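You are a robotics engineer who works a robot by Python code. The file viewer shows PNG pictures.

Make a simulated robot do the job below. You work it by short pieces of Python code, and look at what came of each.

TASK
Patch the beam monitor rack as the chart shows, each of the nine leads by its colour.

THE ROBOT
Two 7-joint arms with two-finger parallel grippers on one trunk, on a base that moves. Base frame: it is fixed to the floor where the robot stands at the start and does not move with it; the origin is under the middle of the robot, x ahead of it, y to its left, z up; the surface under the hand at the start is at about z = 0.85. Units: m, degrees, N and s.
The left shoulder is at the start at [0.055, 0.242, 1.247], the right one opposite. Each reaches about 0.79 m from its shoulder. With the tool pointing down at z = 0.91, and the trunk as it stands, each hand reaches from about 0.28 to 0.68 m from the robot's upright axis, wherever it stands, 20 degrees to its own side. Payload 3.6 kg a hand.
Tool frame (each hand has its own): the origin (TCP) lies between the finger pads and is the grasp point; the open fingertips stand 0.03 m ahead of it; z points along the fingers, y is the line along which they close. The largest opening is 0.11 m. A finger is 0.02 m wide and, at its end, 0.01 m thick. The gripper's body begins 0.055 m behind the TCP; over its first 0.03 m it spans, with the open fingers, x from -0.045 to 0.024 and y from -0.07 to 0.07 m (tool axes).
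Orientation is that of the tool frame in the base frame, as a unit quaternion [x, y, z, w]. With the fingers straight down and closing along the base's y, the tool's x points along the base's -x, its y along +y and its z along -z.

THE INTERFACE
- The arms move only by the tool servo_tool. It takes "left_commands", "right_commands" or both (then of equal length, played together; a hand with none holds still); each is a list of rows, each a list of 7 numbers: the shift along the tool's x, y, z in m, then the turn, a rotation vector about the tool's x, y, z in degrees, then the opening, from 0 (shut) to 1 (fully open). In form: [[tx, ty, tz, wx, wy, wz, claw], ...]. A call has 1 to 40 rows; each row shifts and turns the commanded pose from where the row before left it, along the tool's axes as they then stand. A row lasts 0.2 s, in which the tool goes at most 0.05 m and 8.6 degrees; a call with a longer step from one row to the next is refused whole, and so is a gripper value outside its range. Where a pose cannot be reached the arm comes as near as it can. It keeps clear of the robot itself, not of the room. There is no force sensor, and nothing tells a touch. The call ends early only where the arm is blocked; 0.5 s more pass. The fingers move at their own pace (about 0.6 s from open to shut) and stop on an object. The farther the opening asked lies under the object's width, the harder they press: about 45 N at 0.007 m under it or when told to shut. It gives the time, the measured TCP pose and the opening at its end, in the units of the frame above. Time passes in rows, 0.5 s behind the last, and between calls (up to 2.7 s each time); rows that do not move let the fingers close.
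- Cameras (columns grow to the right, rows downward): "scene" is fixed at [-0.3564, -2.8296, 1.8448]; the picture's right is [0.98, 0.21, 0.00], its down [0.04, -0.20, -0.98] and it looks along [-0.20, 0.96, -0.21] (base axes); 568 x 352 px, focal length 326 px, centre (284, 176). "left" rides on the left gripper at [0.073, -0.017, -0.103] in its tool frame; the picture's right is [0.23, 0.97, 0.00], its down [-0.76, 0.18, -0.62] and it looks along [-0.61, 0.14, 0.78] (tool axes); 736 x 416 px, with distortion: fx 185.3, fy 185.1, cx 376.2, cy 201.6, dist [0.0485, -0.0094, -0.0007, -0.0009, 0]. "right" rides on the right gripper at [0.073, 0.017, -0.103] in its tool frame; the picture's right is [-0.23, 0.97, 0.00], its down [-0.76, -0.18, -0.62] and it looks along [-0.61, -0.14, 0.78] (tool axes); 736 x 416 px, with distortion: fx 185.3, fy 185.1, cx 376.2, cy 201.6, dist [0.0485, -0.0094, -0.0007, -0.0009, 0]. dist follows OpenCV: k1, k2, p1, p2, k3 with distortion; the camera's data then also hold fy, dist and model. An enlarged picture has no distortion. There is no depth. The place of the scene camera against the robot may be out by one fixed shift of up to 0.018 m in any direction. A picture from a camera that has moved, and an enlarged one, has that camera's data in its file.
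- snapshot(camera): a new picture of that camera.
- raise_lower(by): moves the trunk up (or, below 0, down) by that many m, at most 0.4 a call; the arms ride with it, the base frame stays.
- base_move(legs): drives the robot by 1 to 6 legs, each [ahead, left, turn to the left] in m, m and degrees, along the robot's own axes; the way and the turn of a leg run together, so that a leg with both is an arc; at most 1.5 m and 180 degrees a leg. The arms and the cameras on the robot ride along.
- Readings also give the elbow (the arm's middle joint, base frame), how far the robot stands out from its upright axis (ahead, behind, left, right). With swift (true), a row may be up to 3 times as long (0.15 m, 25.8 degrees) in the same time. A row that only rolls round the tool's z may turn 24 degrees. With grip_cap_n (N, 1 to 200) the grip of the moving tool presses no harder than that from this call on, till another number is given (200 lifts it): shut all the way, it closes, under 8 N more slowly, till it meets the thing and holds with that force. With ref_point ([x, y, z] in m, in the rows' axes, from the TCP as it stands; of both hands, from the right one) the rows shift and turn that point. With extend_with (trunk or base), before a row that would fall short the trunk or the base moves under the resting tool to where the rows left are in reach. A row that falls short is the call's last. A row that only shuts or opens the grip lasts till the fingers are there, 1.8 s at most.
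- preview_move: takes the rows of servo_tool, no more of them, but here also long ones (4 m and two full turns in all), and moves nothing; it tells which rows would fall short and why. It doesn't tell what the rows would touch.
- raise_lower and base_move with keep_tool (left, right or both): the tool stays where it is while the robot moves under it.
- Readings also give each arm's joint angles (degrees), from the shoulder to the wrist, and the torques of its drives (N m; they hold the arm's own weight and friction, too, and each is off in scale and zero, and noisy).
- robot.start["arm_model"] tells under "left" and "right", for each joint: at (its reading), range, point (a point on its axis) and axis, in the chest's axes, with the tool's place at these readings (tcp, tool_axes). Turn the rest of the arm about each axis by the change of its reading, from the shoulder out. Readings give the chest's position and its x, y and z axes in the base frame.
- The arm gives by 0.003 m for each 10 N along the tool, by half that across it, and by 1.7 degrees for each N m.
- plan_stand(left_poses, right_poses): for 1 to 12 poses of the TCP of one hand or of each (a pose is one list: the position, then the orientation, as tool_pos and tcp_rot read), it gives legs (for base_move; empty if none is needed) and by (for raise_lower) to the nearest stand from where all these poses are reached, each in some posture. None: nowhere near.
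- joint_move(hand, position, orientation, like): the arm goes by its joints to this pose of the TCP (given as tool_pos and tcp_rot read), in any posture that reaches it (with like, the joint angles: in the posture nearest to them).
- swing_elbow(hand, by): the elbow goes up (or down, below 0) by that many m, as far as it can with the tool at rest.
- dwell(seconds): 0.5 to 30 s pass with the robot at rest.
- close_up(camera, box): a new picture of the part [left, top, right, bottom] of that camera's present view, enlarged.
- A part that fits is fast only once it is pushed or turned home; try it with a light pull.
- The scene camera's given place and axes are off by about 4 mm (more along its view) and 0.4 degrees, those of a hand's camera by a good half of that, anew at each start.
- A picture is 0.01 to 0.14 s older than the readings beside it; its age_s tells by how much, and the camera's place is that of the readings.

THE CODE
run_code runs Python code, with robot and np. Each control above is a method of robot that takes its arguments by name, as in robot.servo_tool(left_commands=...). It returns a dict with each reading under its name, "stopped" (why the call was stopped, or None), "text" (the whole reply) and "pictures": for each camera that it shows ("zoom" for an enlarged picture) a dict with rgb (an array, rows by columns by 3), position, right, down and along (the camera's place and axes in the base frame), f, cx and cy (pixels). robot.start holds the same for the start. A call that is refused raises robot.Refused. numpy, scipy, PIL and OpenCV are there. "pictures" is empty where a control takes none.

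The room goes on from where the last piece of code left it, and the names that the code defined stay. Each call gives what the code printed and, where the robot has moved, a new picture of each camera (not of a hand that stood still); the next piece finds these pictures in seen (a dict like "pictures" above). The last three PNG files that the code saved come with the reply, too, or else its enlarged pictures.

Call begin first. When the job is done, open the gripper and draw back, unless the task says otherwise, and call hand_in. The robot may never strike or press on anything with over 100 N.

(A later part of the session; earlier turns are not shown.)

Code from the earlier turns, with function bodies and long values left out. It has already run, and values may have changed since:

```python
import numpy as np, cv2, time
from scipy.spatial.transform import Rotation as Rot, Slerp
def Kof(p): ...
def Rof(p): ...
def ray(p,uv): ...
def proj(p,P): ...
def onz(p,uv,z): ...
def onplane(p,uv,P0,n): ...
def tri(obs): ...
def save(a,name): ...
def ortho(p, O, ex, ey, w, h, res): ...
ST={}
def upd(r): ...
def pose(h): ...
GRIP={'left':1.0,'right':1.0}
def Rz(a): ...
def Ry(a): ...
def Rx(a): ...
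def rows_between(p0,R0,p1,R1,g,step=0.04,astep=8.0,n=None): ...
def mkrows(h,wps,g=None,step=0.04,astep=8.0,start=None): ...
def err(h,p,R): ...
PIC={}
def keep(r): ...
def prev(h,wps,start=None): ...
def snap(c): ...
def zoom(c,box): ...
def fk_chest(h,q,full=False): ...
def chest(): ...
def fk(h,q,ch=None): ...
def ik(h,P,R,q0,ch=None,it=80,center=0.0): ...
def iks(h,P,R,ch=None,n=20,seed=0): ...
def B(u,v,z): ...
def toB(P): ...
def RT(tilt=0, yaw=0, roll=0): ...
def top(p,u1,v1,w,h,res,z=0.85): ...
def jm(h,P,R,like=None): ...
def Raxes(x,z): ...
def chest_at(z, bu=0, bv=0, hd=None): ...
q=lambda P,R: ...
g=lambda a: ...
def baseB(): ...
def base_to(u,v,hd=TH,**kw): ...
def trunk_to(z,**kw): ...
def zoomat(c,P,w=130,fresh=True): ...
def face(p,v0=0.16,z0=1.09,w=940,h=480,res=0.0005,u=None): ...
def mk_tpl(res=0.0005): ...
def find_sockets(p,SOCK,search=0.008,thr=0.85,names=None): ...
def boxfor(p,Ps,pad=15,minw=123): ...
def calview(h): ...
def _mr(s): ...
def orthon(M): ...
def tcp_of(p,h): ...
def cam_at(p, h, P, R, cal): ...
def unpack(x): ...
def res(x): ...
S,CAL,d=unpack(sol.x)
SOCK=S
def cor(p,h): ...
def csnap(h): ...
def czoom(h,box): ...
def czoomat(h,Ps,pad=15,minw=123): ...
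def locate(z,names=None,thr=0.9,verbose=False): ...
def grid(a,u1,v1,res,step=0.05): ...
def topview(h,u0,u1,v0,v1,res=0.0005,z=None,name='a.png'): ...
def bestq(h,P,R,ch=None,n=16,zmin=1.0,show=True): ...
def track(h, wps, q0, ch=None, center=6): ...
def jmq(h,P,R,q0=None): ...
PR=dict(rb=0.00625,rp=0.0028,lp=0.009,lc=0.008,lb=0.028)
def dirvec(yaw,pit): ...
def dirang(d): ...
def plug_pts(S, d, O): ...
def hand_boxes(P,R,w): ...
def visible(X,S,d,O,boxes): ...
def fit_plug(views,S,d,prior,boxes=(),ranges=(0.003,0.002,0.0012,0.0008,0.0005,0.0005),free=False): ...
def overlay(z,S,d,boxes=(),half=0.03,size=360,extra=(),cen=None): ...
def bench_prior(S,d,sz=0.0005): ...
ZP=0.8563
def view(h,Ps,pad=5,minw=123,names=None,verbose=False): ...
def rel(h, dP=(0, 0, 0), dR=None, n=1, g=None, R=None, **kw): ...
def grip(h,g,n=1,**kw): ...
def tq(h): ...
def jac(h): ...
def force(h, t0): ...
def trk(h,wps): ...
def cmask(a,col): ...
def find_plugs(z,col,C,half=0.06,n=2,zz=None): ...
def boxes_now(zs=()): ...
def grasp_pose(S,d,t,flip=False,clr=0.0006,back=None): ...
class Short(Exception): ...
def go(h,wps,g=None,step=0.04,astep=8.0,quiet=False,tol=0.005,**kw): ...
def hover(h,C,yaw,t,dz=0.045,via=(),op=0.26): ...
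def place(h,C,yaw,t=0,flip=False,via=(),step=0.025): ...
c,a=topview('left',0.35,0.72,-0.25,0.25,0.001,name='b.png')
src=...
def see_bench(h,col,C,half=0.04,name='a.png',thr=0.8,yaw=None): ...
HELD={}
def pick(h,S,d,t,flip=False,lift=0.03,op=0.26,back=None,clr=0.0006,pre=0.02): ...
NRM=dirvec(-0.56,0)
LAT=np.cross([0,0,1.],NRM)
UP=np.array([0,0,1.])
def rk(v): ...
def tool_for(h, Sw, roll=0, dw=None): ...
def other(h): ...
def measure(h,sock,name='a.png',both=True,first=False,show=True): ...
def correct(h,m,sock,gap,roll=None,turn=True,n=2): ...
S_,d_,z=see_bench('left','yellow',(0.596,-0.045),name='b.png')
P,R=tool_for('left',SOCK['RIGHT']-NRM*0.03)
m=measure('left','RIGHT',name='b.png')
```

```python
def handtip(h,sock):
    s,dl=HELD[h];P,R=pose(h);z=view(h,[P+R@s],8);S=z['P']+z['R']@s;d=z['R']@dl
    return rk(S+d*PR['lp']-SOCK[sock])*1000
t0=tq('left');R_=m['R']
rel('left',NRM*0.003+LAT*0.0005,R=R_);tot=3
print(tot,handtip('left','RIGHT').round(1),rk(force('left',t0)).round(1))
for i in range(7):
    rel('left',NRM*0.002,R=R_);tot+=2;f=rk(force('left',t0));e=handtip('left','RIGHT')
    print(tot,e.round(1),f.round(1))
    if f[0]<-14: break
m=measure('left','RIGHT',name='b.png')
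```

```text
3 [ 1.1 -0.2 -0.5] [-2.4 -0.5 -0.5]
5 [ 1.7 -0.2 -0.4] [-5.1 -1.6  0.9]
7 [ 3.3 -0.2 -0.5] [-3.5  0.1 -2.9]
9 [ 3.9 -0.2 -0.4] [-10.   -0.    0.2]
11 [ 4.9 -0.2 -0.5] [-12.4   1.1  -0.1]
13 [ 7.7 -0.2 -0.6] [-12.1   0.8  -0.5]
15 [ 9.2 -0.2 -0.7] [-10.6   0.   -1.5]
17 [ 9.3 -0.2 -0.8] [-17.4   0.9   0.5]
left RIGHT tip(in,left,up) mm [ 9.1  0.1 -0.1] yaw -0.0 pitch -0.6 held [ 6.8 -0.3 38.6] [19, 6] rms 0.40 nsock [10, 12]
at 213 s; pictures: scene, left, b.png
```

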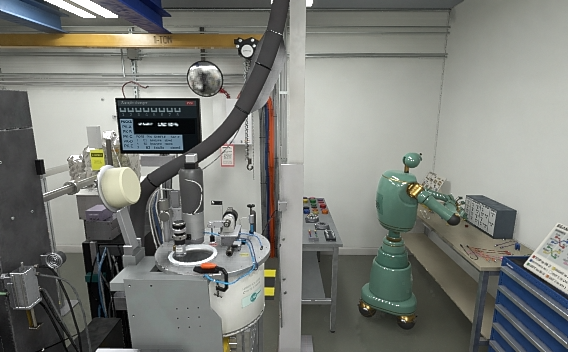

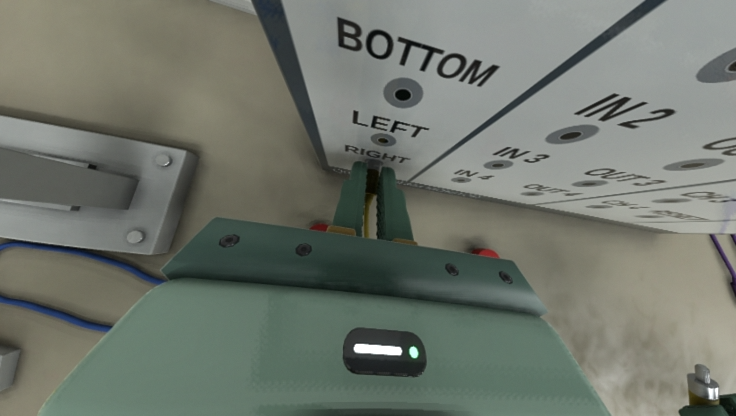

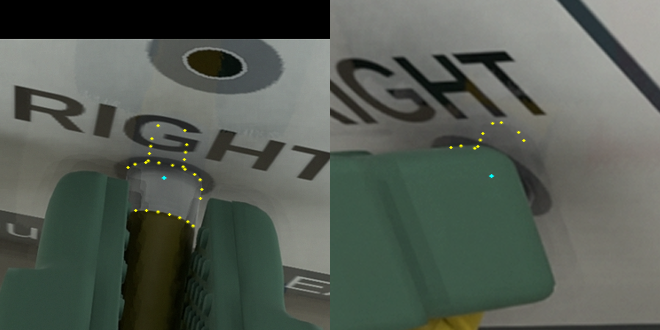

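```python
rel('left',-NRM*0.006,R=R_,n=2);print(handtip('left','RIGHT').round(1),rk(force('left',t0)).round(1))
rel('left',-NRM*0.0015,R=R_);print(handtip('left','RIGHT').round(1),rk(force('left',t0)).round(1))
rel('left',NRM*0.0015,R=R_);print(handtip('left','RIGHT').round(1),rk(force('left',t0)).round(1))
grip('left',0.16);grip('left',0.24)
rel('left',-NRM*0.035+UP*0.04,n=3)
K=SOCK['RIGHT']
zs=[view(h,[K,K-NRM*0.04],8) for h in('left','right')]
S_,d_,inf=fit_plug(zs,K,NRM,lambda S,d:np.r_[rk(S-K)/0.002,rk(d)[1:]/0.1],boxes_now(zs),ranges=(0.0012,0.0008,0.0005))
print(rk(S_-K)*1000,dirang(d_))
save(np.hstack([overlay(z,S_,d_,(),0.03,330,[K]) for z in zs]),'a.png')
```

```text
[ 9.   0.1 -0. ] [-1.6 -1.7 -2.4]
[ 9.1  0.1 -0. ] [-3.2 -0.9  0.5]
[ 9.   0.1 -0. ] [-1.9 -1.2 -0.5]
[-0.531  -0.1906 -0.1828] (np.float64(-0.7134717783653193), np.float64(-2.420337679340215))
at 217 s; pictures: scene, left, a.png
```

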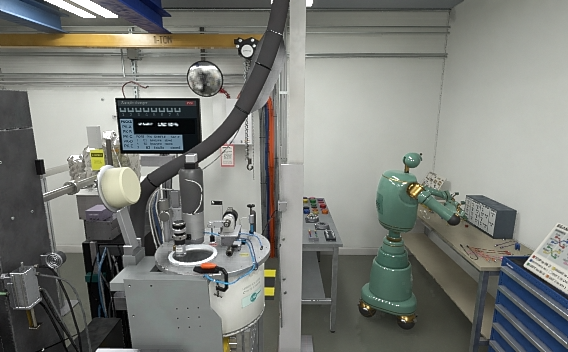

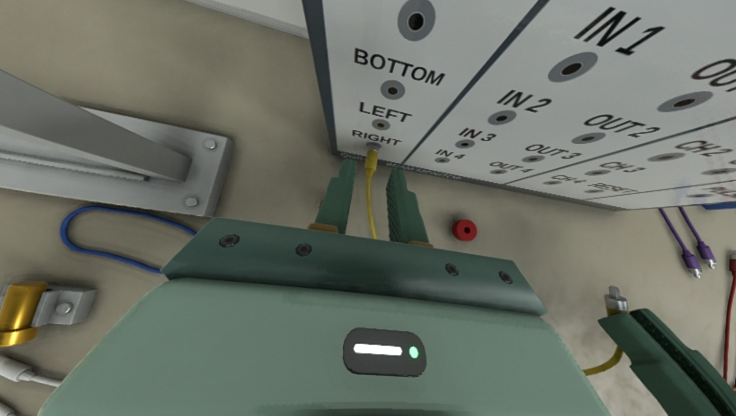

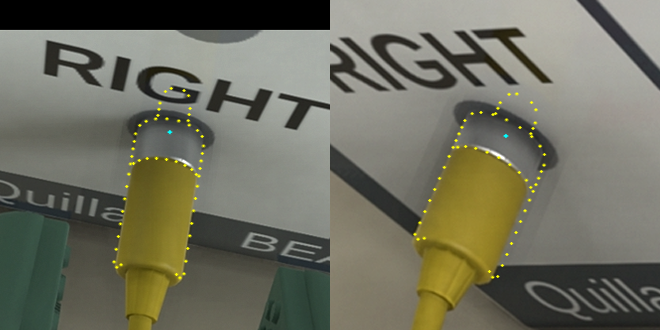

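```python
src=r'''
def handtip(h,sock):
    s,dl=HELD[h];P,R=pose(h);z=view(h,[P+R@s],8);S=z['P']+z['R']@s;d=z['R']@dl
    return rk(S+d*PR['lp']-SOCK[sock])*1000
def align(h,sock,both=True,name='a.png'):
    m=measure(h,sock,first=True,both=both,show=False);a=[overlay(z,m['S'],m['d'],boxes_now(m['zs']),0.024,260,[SOCK[sock]]) for z in m['zs']]
    if np.abs(m['e'][1:]).max()>6: save(np.hstack(a),name);raise Short('far off')
    correct(h,m,sock,0.004,n=3)
    m=measure(h,sock,both=both,show=False)
    a+=[overlay(z,m['S'],m['d'],boxes_now(m['zs']),0.024,260,[SOCK[sock]]) for z in m['zs']]
    save(np.hstack(a),name)
    return m
def push(h,sock,m):
    R=m['R'];e=m['e'];t0=tq(h);log=[]
    rel(h,NRM*(-e[0]-1.0)/1000-(LAT*e[1]+UP*e[2])/1000,R=R)
    e=handtip(h,sock);log.append(e.round(1));t0=(t0+tq(h))/2
    rel(h,NRM*(2.5-e[0])/1000-(LAT*e[1]+UP*e[2])*0.7/1000,R=R);tot=2.5
    for i in range(9):
        e=handtip(h,sock);f=rk(force(h,t0));log.append((tot,e.round(1),round(f[0])))
        if (e[0]>8.3 and tot-e[0]>6.3) or f[0]<-22 or (tot>7 and e[0]<1.2): break
        st=3.0 if 1<e[0]<5 and tot<8 else 2.0
        rel(h,NRM*st/1000,R=R);tot+=st
    print(' '.join(str(x) for x in log))
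    if e[0]<8.3:
        rel(h,-NRM*(tot-e[0])/1000,R=R,n=2);raise Short('not home')
    over=tot-e[0]
    rel(h,-NRM*(over+2.0)/1000,R=R,n=2);e2=handtip(h,sock);f=rk(force(h,t0))
    print('pull test',e2.round(1),f.round(1))
    rel(h,NRM*0.0045,R=R)
    if e2[0]<e[0]-1.0: raise Short('came out')
    rel(h,-NRM*0.002,R=R)
def release(h,op=0.22,back=0.035,up=0.04):
    P,R=pose(h);s,dl=HELD[h];upv=np.cross(R[:,1],NRM);upv*=np.sign(upv[2])
    grip(h,0.15);grip(h,op)
    rel(h,-NRM*back+upv*up,n=3)
def check(sock,hs=('left','right'),name='b.png'):
    K=SOCK[sock];zs=[view(h,[K,K-NRM*0.04],8) for h in hs]
    S,d,inf=fit_plug(zs,K,NRM,lambda S,d:np.r_[rk(S-K)/[0.002,0.0005,0.0005],rk(d)[1:]/0.06],boxes_now(zs),ranges=(0.0015,0.0008,0.0005))
    print('check',sock,(rk(S-K)*1000).round(1),np.round(dirang(d),1))
    if name: save(np.hstack([overlay(z,S,d,(),0.03,260,[K]) for z in zs]),name)
def bring(h,sock,roll=0,gap=0.025,via=(),step=0.02):
    P,R=tool_for(h,SOCK[sock]-NRM*gap,roll)
    go(h,list(via)+[(P-NRM*0.03+UP*0.005,R),(P,R)],step=step)
'''
open('lib12.py','w').write(src); exec(src)
go('left',[(B(0.60,0.21,0.99),RT(52,-10))])
base_to(0.02,0.04,keep_tool='both')
bring('right','IN3')
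m=align('right','IN3')
```

```text
left at [0.5996 0.2112 0.9916] err [-0.4  1.2  1.6] [ 0.1 -0.2  0.3] w 0.0265 q [  67   58  -76  110   45  -58 -105]
base None [ 0.022  0.041 12.   ]
Traceback (most recent call last):
  File "code53", line 49, in <module>
    bring('right','IN3')
    ~~~~~^^^^^^^^^^^^^^^
KeyError: 'right'
at 221 s; pictures: scene, left
```

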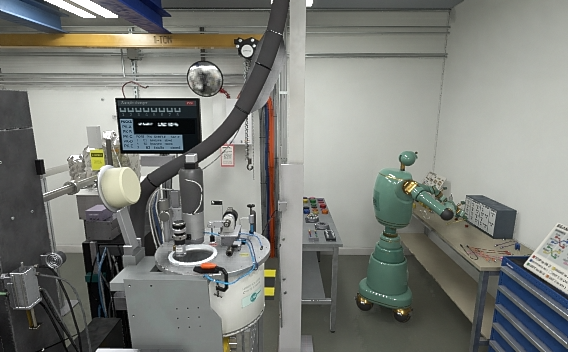

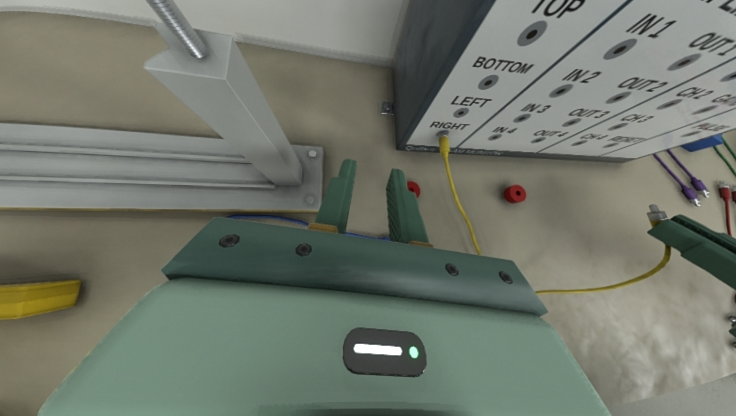

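```python
P,R=grasp_pose(B(0.5,0,ZP),dirvec(0,0),50);NOM50=(R.T@(B(0.5,0,ZP)-P),R.T@dirvec(0,0));print(NOM50)
HELD['right']=NOM50
bring('right','IN3')
m=align('right','IN3')
```

```text
(array([ 0.0058, -0.    ,  0.0389]), array([0.6428, 0.    , 0.766 ]))
right at [0.6503 0.0187 0.968 ] err [ 0.3 -0.2  1.9] [ 0.  -0.2  0.2] w 0.0101 q [ 65  10 -71  80  38 -89 -86]
right IN3 tip(in,left,up) mm [-15.9  -0.3   0.7] yaw 0.4 pitch 2.4 held [ 6.8  0.7 39. ] [28, 13] rms 0.52 nsock [13, 16]
right IN3 tip(in,left,up) mm [-4.2 -0.1 -0.3] yaw -0.1 pitch 0.0 held [ 6.6  0.7 39.4] [26, 10] rms 0.44 nsock [11, 13]
at 224 s; pictures: scene, right, a.png
```

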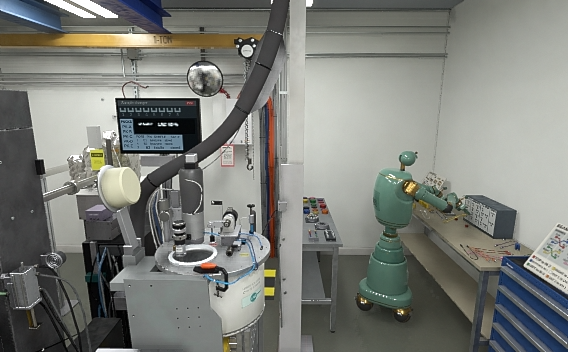

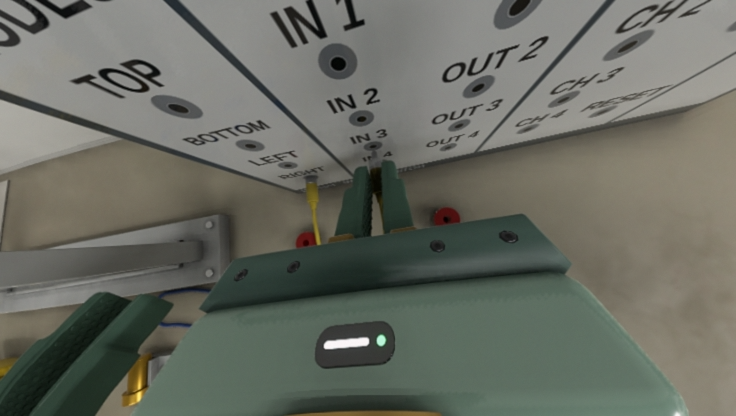

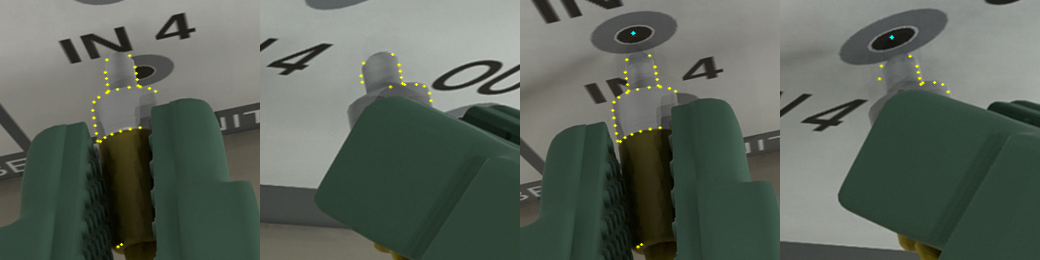

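```python
push('right','IN3',m);release('right');check('IN3')
go('right',[(B(0.55,-0.15,1.05),RT(45,0))])
go('left',[(B(0.48,0.2,1.08),RT(35,-10))])
z=zoom('scene',[435,200,495,240]);save(z['rgb'],'c.png')
```

```text
[-0.6 -0.7 -0.6] (2.5, array([ 1.6, -0.1, -0.3]), -3) (5.5, array([ 3.3, -0. , -0.3]), -8) (8.5, array([ 4.6, -0. , -0.4]), -13) (10.5, array([ 5.4, -0. , -0.4]), -14) (12.5, array([ 8.5, -0.2, -0.4]), -13) (14.5, array([ 9.1, -0.1, -0.5]), -16) (16.5, array([ 9.2, -0.1, -0.6]), -20)
pull test [ 9.2 -0.2 -0.5] [ 0.1 -0.3 -0. ]
check IN3 [-0.6 -0.3 -0.2] [-3.  -2.6]
right at [ 0.5496 -0.1496  1.0516] err [-0.4  0.4  1.6] [0.4 0.3 0.1] w 0.0241 q [  60   43  -55  122   66 -109  -84]
left at [0.4789 0.1986 1.079 ] err [-1.1 -1.4 -1. ] [ 0.3 -0.1 -0.1] w 0.0265 q [  85   48  -75  132   89 -107  -76]
at 235 s; pictures: scene, right, left, b.png, c.png
```

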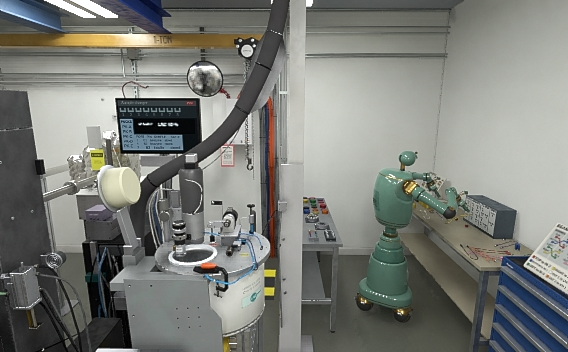

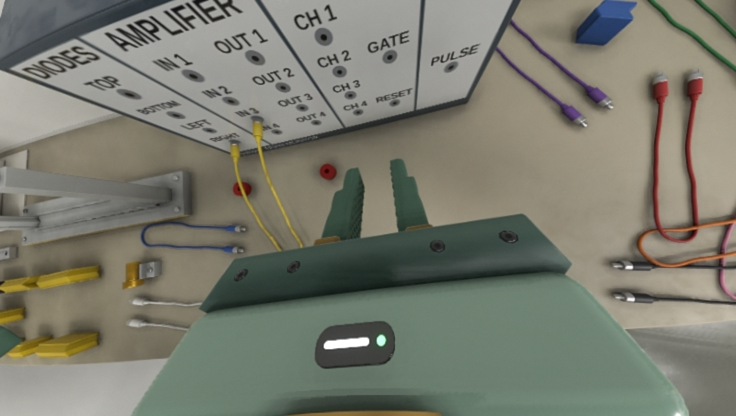

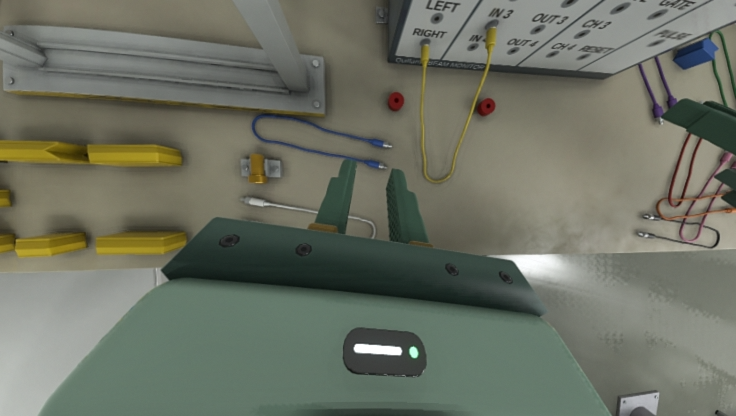

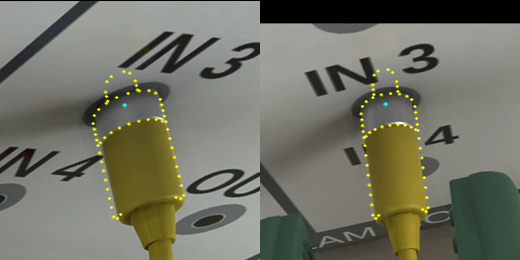

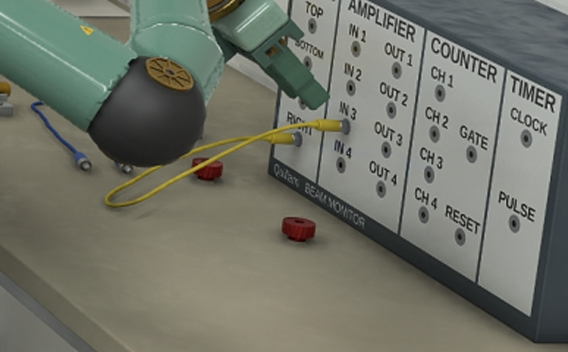

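```python
go('left',[(B(0.48,0.25,1.12),RT(45,0))])
go('right',[(B(0.52,-0.17,1.12),RT(30,0))])
base_to(0.05,-0.42)
d=dirvec(203,0);P,R=grasp_pose(B(0.63,-0.651,ZP)+d*0.016,d,0)
r=trk('right',[(B(0.56,-0.63,1.03),RT(0,0)),(B(0.58,-0.64,1.0),RT(0,100)),(P+[0,0,0.05],R),(P,R),(P+[-0.02,0,0.35],R)])
print(r[3])
```

```text
left at [0.4802 0.2508 1.1206] err [0.2 0.8 0.6] [-0.3 -0.1  0. ] w 0.0265 q [  88   56  -73  138   85 -111  -67]
right at [ 0.5182 -0.169   1.1191] err [-1.8  1.  -0.9] [ 0.1 -0.2  0.2] w 0.0241 q [  77   46  -54  121  105 -128  -73]
base None [ 0.047 -0.423 11.7  ]
right margin 2 min|q6| 121 err 0.77 [ 113.    6.  -47.    9.  162. -162. -169.]
[array([  77.,   36.,  -63.,   92.,  124., -133.,  -80.]), array([  60.,   24.,  -37.,   86.,  123., -162., -170.]), array([  60.,   17.,  -34.,   65.,   89., -136., -170.]), array([  59.,   19.,  -42.,   62.,   85., -121., -170.]), array([ 113.,    6.,  -47.,    9.,  162., -162., -169.])]
at 240 s; pictures: scene, right, left
```

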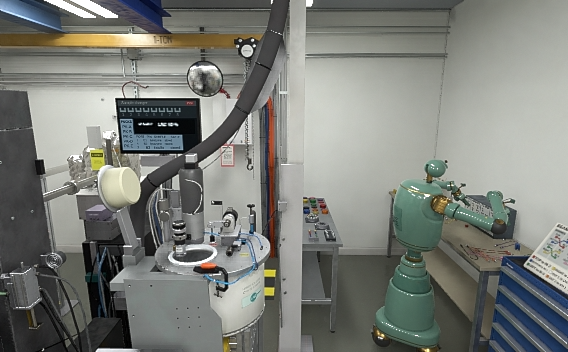

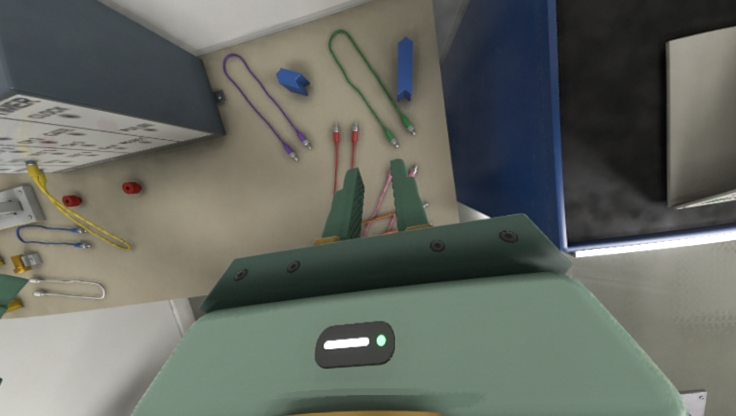

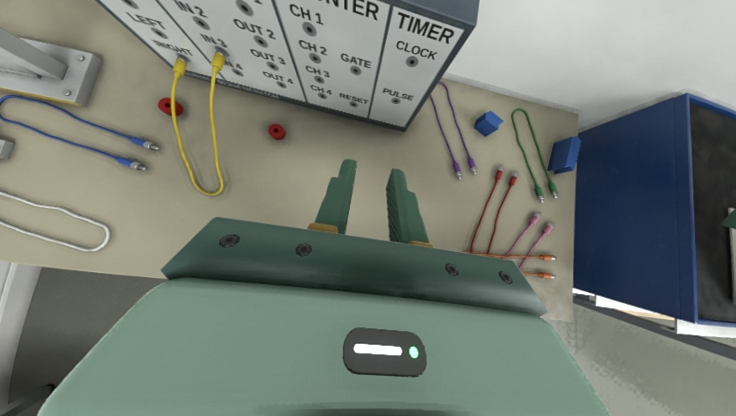

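```python
hover('right',(0.63,-0.651),-157,0,dz=0.05,via=[(B(0.56,-0.63,1.03),RT(0,-10)),(B(0.59,-0.64,0.98),RT(0,-90))])
S_,d_,z=see_bench('right','green',(0.63,-0.651),name='b.png')
print(ST['right_joint angles'])
```

```text
green shoulder [ 0.6129 -0.6572  0.8561] yaw -154.9 score 1.20 [58] rms 0.58 nsock 0
[79.8, 29.4, -80.0, 65.7, 108.7, -103.5, 44.8]
at 245 s; pictures: scene, right, b.png
```

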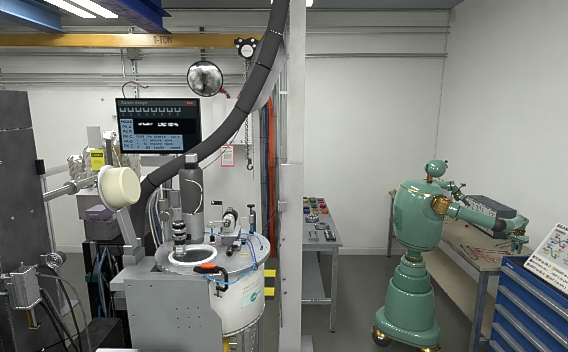

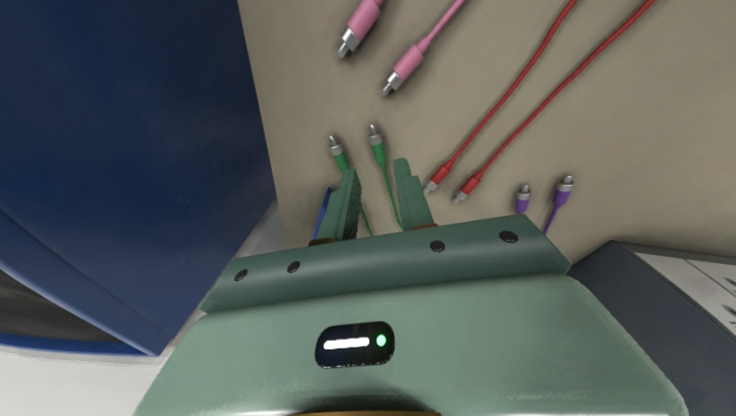

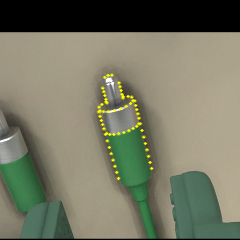

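```python
pick('right',S_,d_,0,lift=0.05)
go('right',[(B(0.60,-0.64,1.03),None)],step=0.02)
z1=zoom('scene',[470,190,560,270])
trunk_to(1.46)
z2=zoom('scene',[470,190,560,270])
save(np.hstack([z1['rgb'],z2['rgb']]),'a.png')
```

```text
pick right err [-0.3 -1.2 -0.5] force [ 0.4 -0.2  0.1] width 0.0105
right at [ 0.6026 -0.6383  1.0283] err [ 2.6  1.7 -1.7] [-0.   0.1 -0. ] w 0.0105 q [  90   35  -81   80  122 -115   58]
trunk None [0.1362, -0.4051, 1.458]
at 254 s; pictures: scene, right, left, a.png
```

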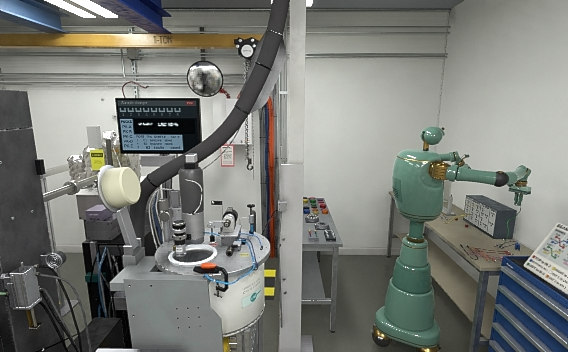

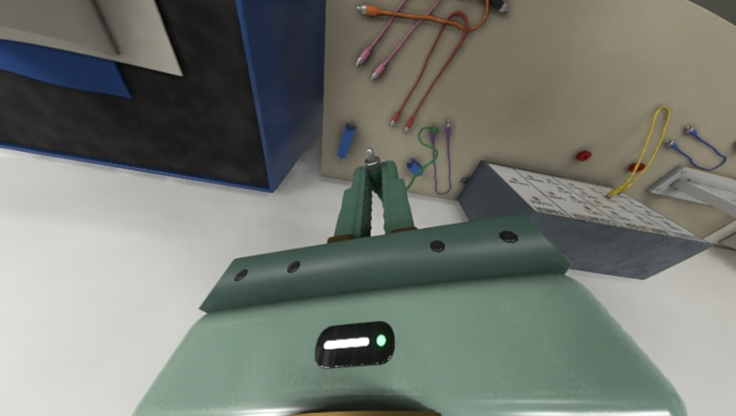

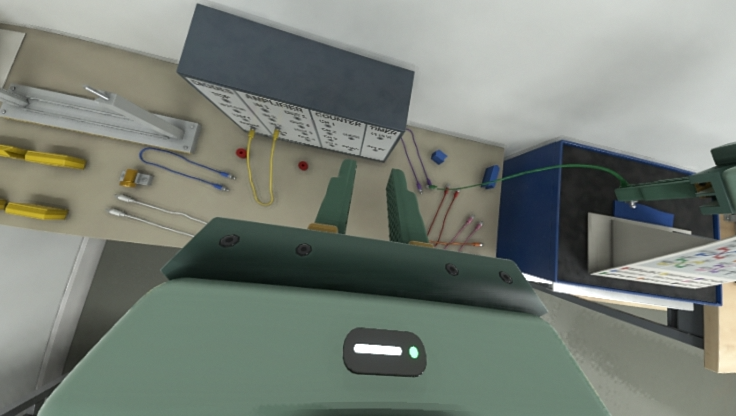

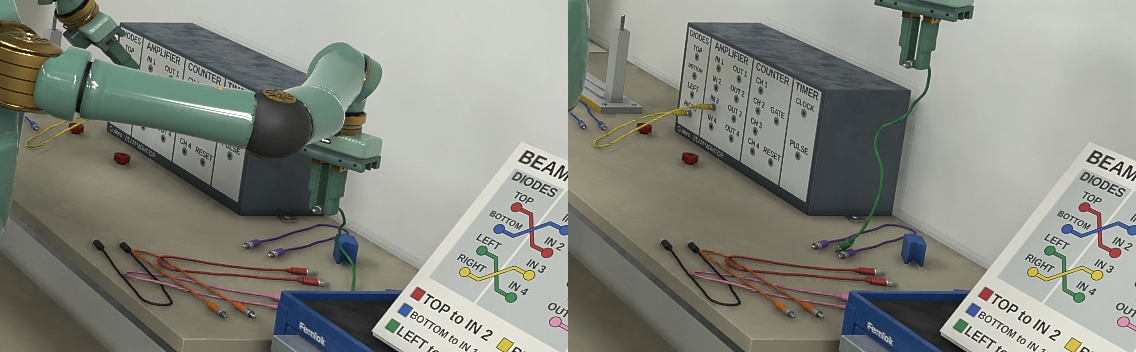

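```python
trunk_to(1.56)
p=pose('right')[0];zt=p[2];print(toB(p))
go('right',[(B(0.57,-0.60,zt),RT(0,-80)),(B(0.58,-0.55,zt),RT(0,0))],step=0.02,astep=6)
base_to(0.04,-0.05)
robot.dwell(seconds=2)
z2=zoom('scene',[430,160,540,270]);save(z2['rgb'],'a.png');print(toB(pose('right')[0]),toB(pose('left')[0]))
```

```text
trunk None [0.1327, -0.4063, 1.561]
[ 0.6013 -0.6382  1.3595]
right at [ 0.5813 -0.5506  1.3605] err [ 1.3 -0.6  1. ] [ 0.1  0.1 -0.1] w 0.0105 q [  72   16  -58   69  114 -136  -84]
base None [ 0.038 -0.049 12.2  ]
[ 0.5734 -0.1739  1.3594] [0.4973 0.1599 1.4531]
at 270 s; pictures: scene, right, left, a.png
```

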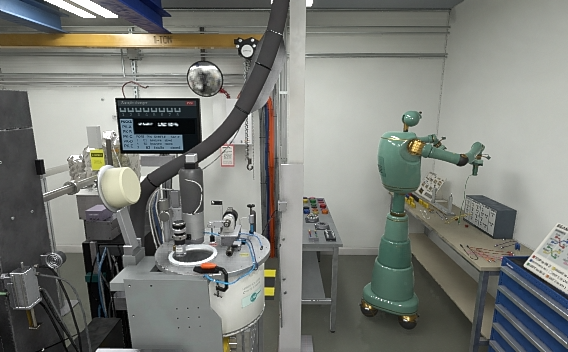

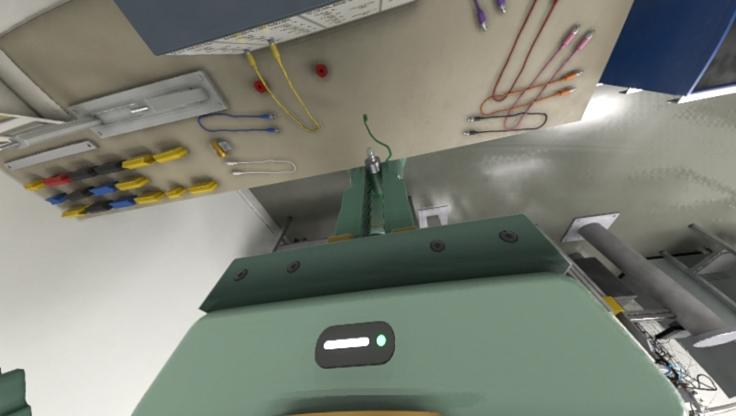

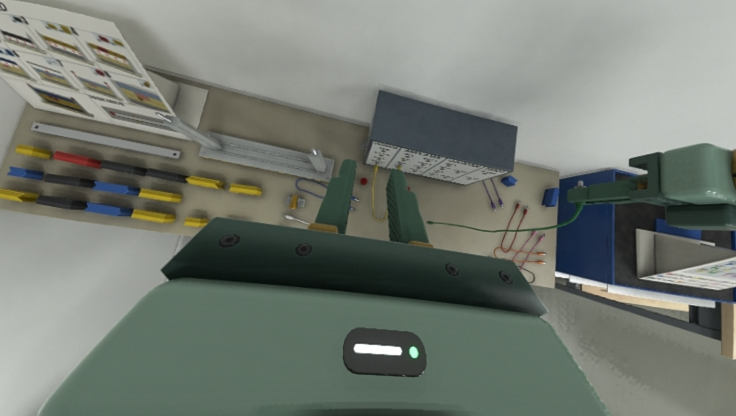

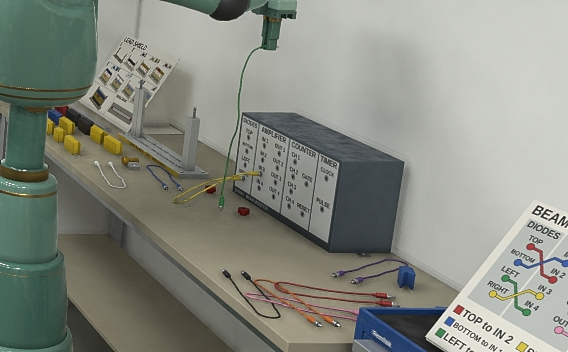

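```python
go('right',[(B(0.615,-0.17,1.345),RT(0,0))],step=0.01)
trunk_to(1.50)
go('right',[(B(0.56,-0.18,1.24),RT(0,0)),(B(0.50,-0.19,1.16),RT(0,0))],step=0.015)
z1=zoom('scene',[430,180,520,260])
trunk_to(1.36)
go('right',[(B(0.50,-0.24,0.98),RT(0,0))],step=0.015)
z2=zoom('scene',[430,180,520,260]);save(np.hstack([z1['rgb'],z2['rgb']]),'a.png');print(toB(pose('right')[0]),toB(pose('left')[0]))
```

```text
right at [ 0.6156 -0.1689  1.345 ] err [0.6 1.1 0. ] [0.1 0.1 0.3] w 0.0105 q [  74    7  -55   50  102 -129 -101]
trunk None [0.0503, -0.0401, 1.4994]
right at [ 0.5    -0.1909  1.1602] err [ 0.  -0.9  0.2] [ 0.  -0.2 -0.2] w 0.0108 q [  47   22  -53   88   94 -127  -87]
trunk None [0.0603, -0.0391, 1.363]
right at [ 0.5015 -0.2396  0.9805] err [1.5 0.4 0.5] [ 0.  -0.1 -0.3] w 0.0108 q [  53   33  -67   88   92 -106  -97]
[ 0.5015 -0.2396  0.9805] [0.4985 0.1597 1.2501]
at 284 s; pictures: scene, right, left, a.png
```

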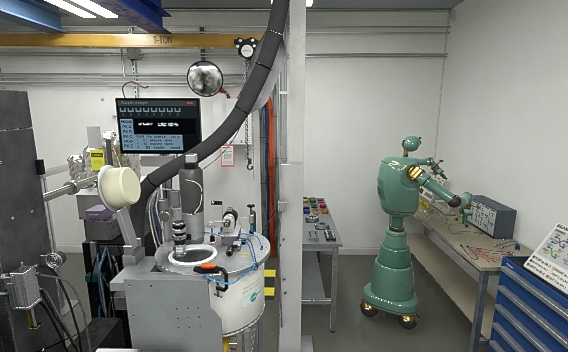

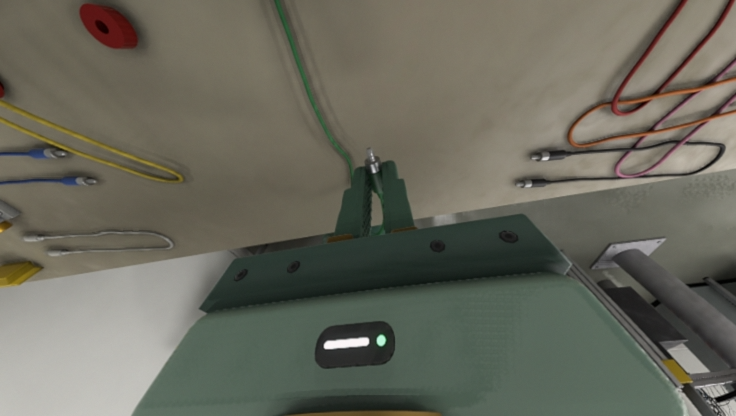

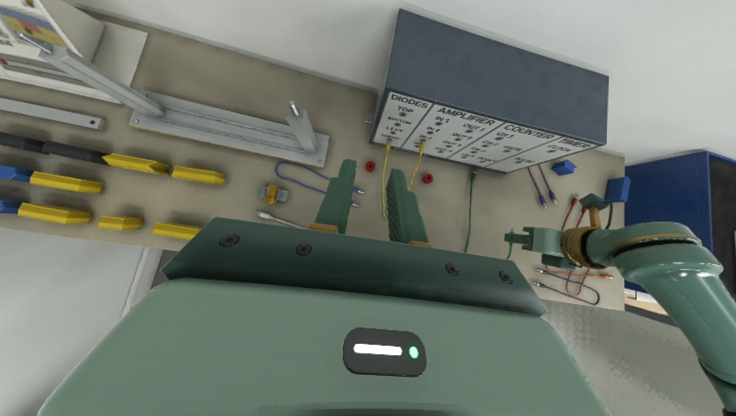

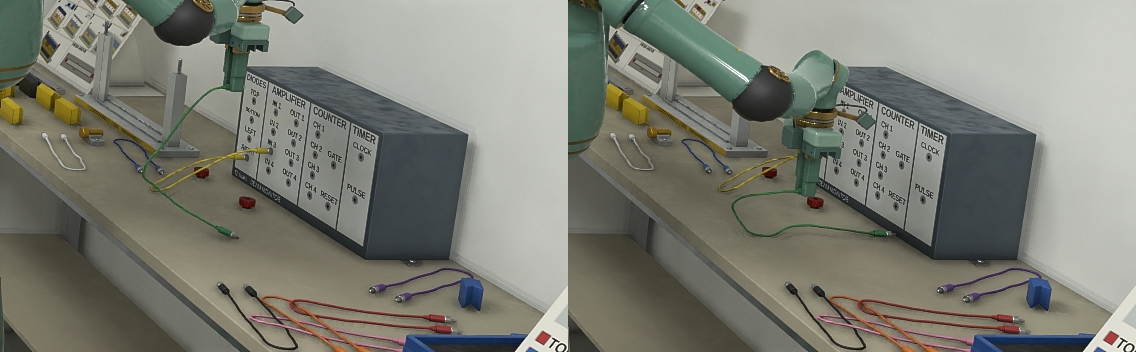

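```python
src=r'''
def regrip(h,col,C,yaw,t1=50,name='b.png',via=(),flip=False):
    d=dirvec(yaw,0);S=B(C[0],C[1],ZP)+d*0.016;P,R=grasp_pose(S,d,0)
    go(h,list(via)+[(P+[0,0,0.02],R)],step=0.02,quiet=True)
    go(h,[(P+[0,0,0.0003],R)],step=0.012,quiet=True,tol=0.004)
    grip(h,0.14);grip(h,0.21)
    go(h,[grasp_pose(S,d,t,clr=0.0022) for t in np.linspace(0,t1,8)[1:]],quiet=True)
    s0,d0=HELD[h];z=view(h,[S+d*0.025,S-d*0.04],8);bx=boxes_now([z])
    L=find_plugs(z,col,toB(S-d*0.018)[:2],0.035,1);S1,d1,sc=L[0]
    if d1@d<0: S1=S1-d1*0.036;d1=-d1
    if sc<0.6 or np.linalg.norm(S1-S)>0.02: S1,d1=S,d
    S1,d1,inf=fit_plug([z],S1,d1,lambda S,d:bench_prior(S,d,0.0003),bx)
    print('regrip',col,(toB(S1-S)*1000).round(1),'yaw %.1f'%dirang(d1)[0],'score %.2f'%sc,inf['n'],'rms %.2f'%inf['rms'])
    save(overlay(z,S1,d1,bx,0.04,240),name)
    return S1,d1
def survey(h,col,C=(0.55,-0.15),half=0.2,name='c.png',res=0.001,box=None):
    box=box or (max(0.3,C[0]-half),min(0.74,C[0]+half),C[1]-1.4*half,C[1]+1.4*half)
    c,a=topview(h,*box,res,name=name)
    L=[o for o in find_plugs(c,col,C,half*1.3,6) if o[2]>0.75]
    L=[o for i,o in enumerate(L) if all(np.linalg.norm((o[0]-o[1]*.018)-(p[0]-p[1]*.018))>0.02 for p in L[:i])]
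    print(col,[(toB(o[0]-o[1]*0.016)[:2].round(3),round(dirang(o[1])[0]),round(o[2],2)) for o in L]);return L
'''
open('lib13.py','w').write(src); exec(src)
go('right',[(B(0.49,-0.28,1.06),RT(0,0))],step=0.02)
trunk_to(1.24)
base_to(0.02,-0.12,keep_tool='right')
S_,d_=regrip('right','green',(0.49,-0.33),-8)
go('left',[(B(0.50,0.0,1.08),RT(50,0))])
survey('left','green',(0.55,-0.2))
```

```text
right at [ 0.4919 -0.2807  1.0585] err [ 1.9 -0.7 -1.5] [-0.   0.2  0.3] w 0.0108 q [  60   43  -66   99  106 -116  -91]
trunk None [0.0838, -0.0334, 1.2388]
base None [ 0.02  -0.121 11.5  ]
regrip green [  3.1 -12.    0. ] yaw -25.0 score 1.06 [37] rms 0.46
left at [ 0.5005 -0.0011  1.0804] err [ 0.5 -1.1  0.4] [-0.1  0.2 -0.2] w 0.0265 q [  80   37  -81  131   70 -119  -54]
green [(array([ 0.591, -0.291]), -30, 1.1)]
at 296 s; pictures: scene, right, left, b.png, c.png
```

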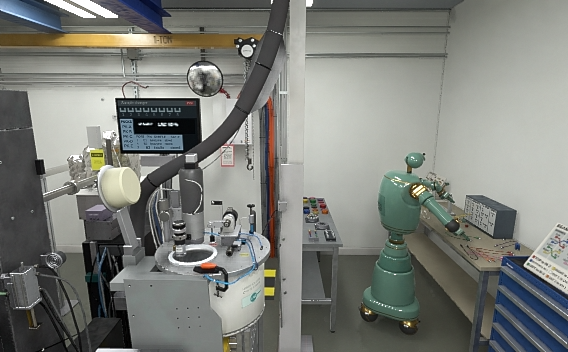

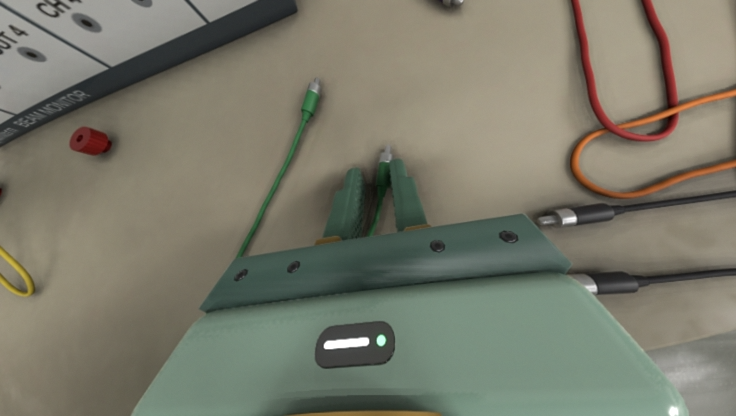

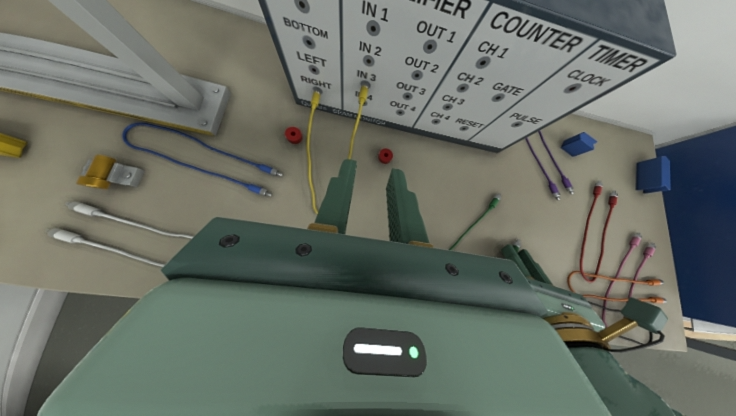

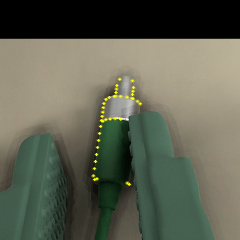

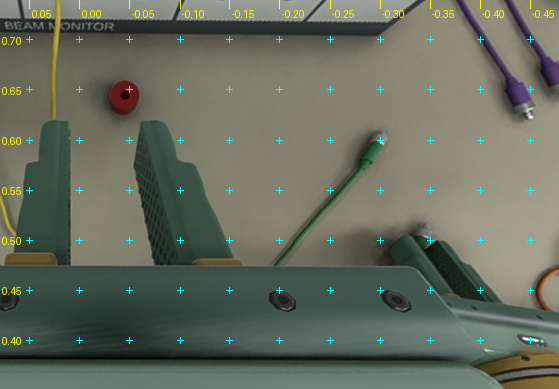

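```python
pick('right',S_-toB([0,0,0])+B(0,0.004,0),dirvec(-20,0),50,lift=0.015,pre=0)
go('right',[(B(0.53,-0.40,0.905),RT(50,-10))],step=0.015)
survey('left','green',(0.55,-0.2))
```

```text
pick right err [-1.3 -0.5  0.5] force [-0.2 -1.   1.7] width 0.0106
right at [ 0.531  -0.4013  0.9032] err [ 1.  -1.3 -1.8] [ 0.2 -0.3 -0.2] w 0.0106 q [ 51  55 -77 114  28 -79 -72]
green [(array([ 0.591, -0.291]), -30, 1.12)]
at 300 s; pictures: scene, right, c.png
```

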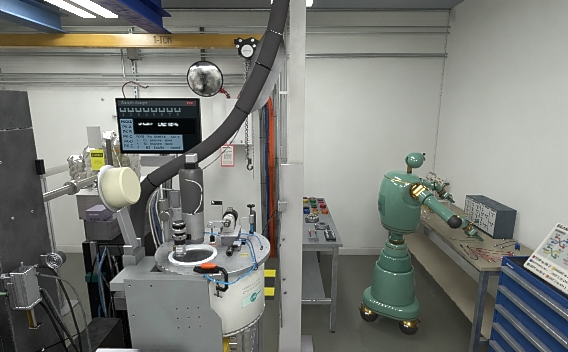

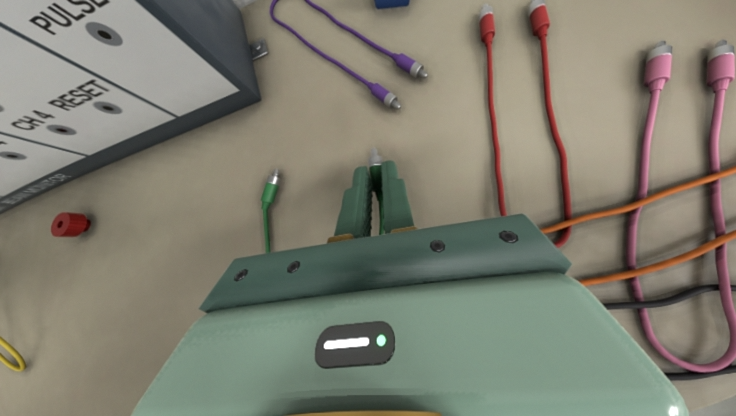

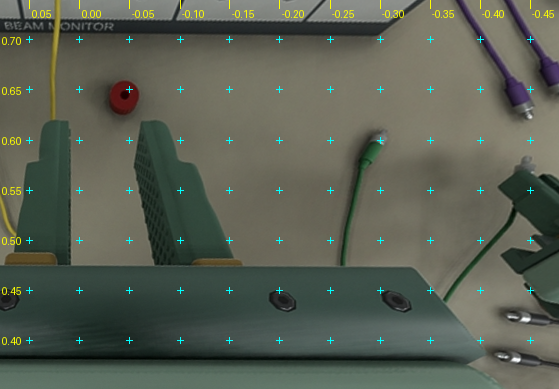

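```python
go('right',[(B(0.56,-0.45,0.915),RT(50,3))],step=0.015)
base_to(0.02,-0.24,keep_tool='right')
hover('left',(0.591,-0.291),-30,50,dz=0.04,via=[(B(0.54,-0.2,0.98),RT(50,-20))])
S_,d_,z=see_bench('left','green',(0.591,-0.291),name='b.png')
pick('left',S_,d_,50,lift=0.03)
```

```text
right at [ 0.56   -0.45    0.9169] err [ 0.  -0.   1.9] [-0.1 -0.1 -0.1] w 0.0106 q [ 57  64 -80 107  29 -49 -95]
base None [ 0.027 -0.239 11.7  ]
green shoulder [ 0.6019 -0.2989  0.8561] yaw -31.2 score 1.17 [55] rms 0.68 nsock 1
pick left err [-0.2  1.8 -0.7] force [-0.1  0.6  0.6] width 0.0106
at 310 s; pictures: scene, right, left, b.png
```

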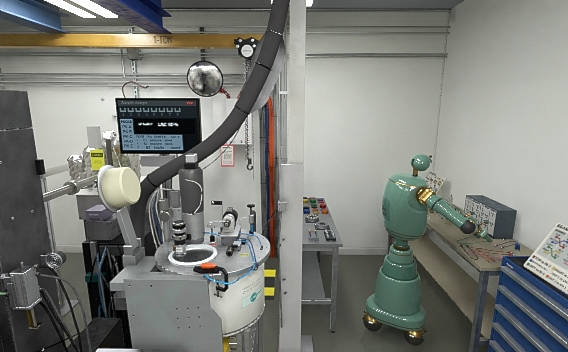

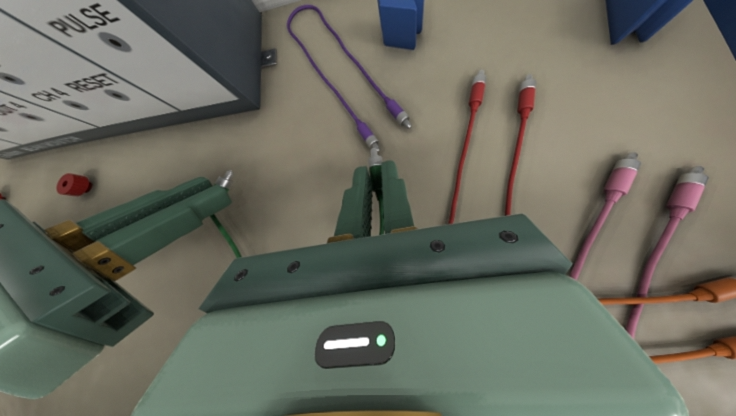

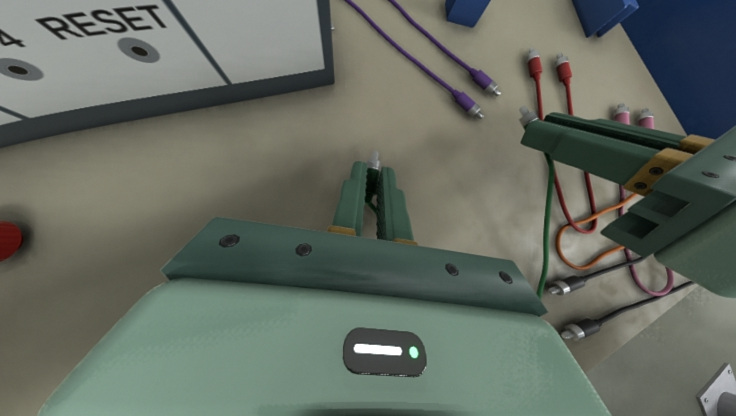

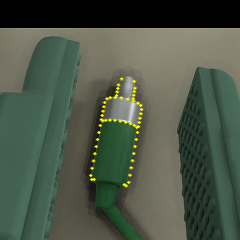

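```python
src=r'''
def go2(wl,wr,step=0.03,astep=7):
    rows={}
    for h,w in(('left',wl),('right',wr)):
        p,R=pose(h);rows[h]=(p,R,np.array(w[0]),w[1])
    n=max(len(rows_between(*rows[h],0,step,astep)) for h in rows)
    r=keep(robot.servo_tool(**{h+'_commands':rows_between(*rows[h],GRIP[h],n=n) for h in rows}))
    for h in rows:
        e=err(h,rows[h][2],rows[h][3])
        if r['stopped'] or np.linalg.norm(e[0])>0.006 or np.linalg.norm(e[1])>2.5:
            print(h,toB(pose(h)[0]),e,ST[h+'_joint angles']);raise Short(str(r['stopped'])+str([v for k,v in r.items() if 'reach' in k]))
    return r
def qs(): print({h:(toB(pose(h)[0]).round(3),np.round(ST[h+'_joint angles']).astype(int),toB(ST[h+'_elbow']).round(2)) for h in('left','right')})
'''
open('lib14.py','w').write(src); exec(src)
go2((B(0.55,-0.16,1.13),RT(50,0)),(B(0.55,-0.40,1.13),RT(50,0)))
base_to(0.02,0.04);qs()
P,R=tool_for('right',SOCK['IN4']-NRM*0.03,40)
trk('right',[(P-NRM*0.03-LAT*0.03+UP*0.03,R),(P,R)])
```

```text
base None [ 0.01   0.043 11.9  ]
{'left': (array([0.541, 0.124, 1.129]), array([  87,   28,  -77,  117,   75, -117,  -61]), array([0.35, 0.41, 1.2 ])), 'right': (array([ 0.543, -0.118,  1.13 ]), array([  80,   42,  -68,  124,   73, -111,  -73]), array([ 0.32, -0.39,  1.18]))}
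right margin 23 min|q6| 41 err 0.0001 [ 55.  20. -68.  79.  24. -41. -76.]
at 314 s; pictures: scene, right, left
```

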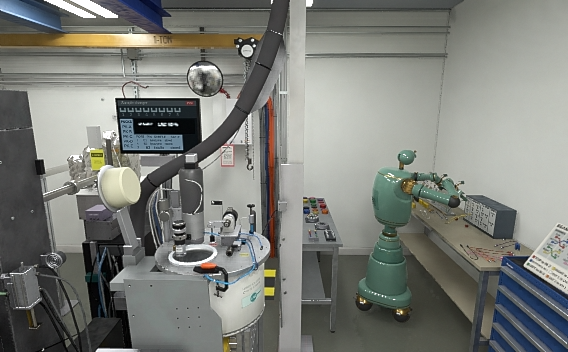

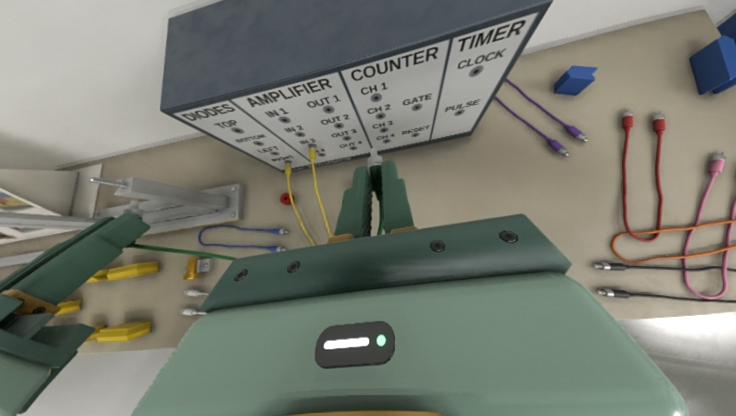

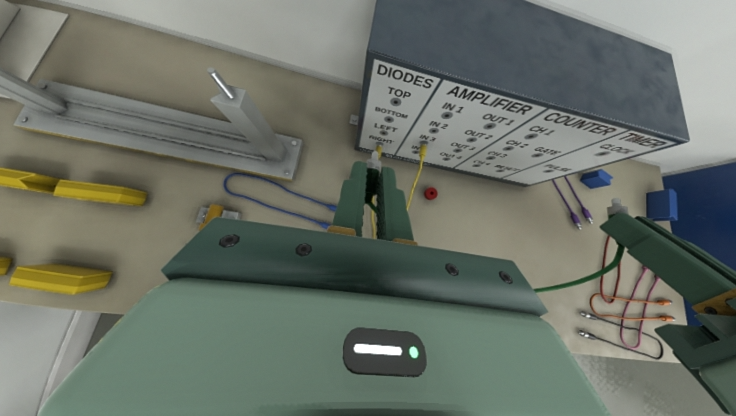

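```python
P,R=tool_for('right',SOCK['IN4']-NRM*0.028,40)
go2((B(0.60,0.17,1.01),RT(52,-5)),(P-NRM*0.015-LAT*0.035+UP*0.035,R),step=0.02)
go('right',[(P-LAT*0.008+UP*0.006,R),(P,R)],step=0.012)
m=align('right','IN4')
z=zoom('scene',[435,200,495,240]);save(z['rgb'],'c.png')
```

```text
right at [0.6475 0.0085 0.9208] err [ 0.6  2.7 -0.4] [ 0.1 -0.1 -0.1] w 0.0106 q [ 54  20 -67  79  24 -41 -77]
right IN4 tip(in,left,up) mm [-16.5   1.5  -0.2] yaw 0.3 pitch 0.3 held [ 8.5  0.6 39.8] [34, 24] rms 0.66 nsock [5, 17]
right IN4 tip(in,left,up) mm [-3.8 -0.2  0.6] yaw 0.2 pitch 0.4 held [ 8.5  0.7 39.6] [30, 17] rms 0.55 nsock [7, 16]
at 321 s; pictures: scene, right, left, a.png, c.png
```

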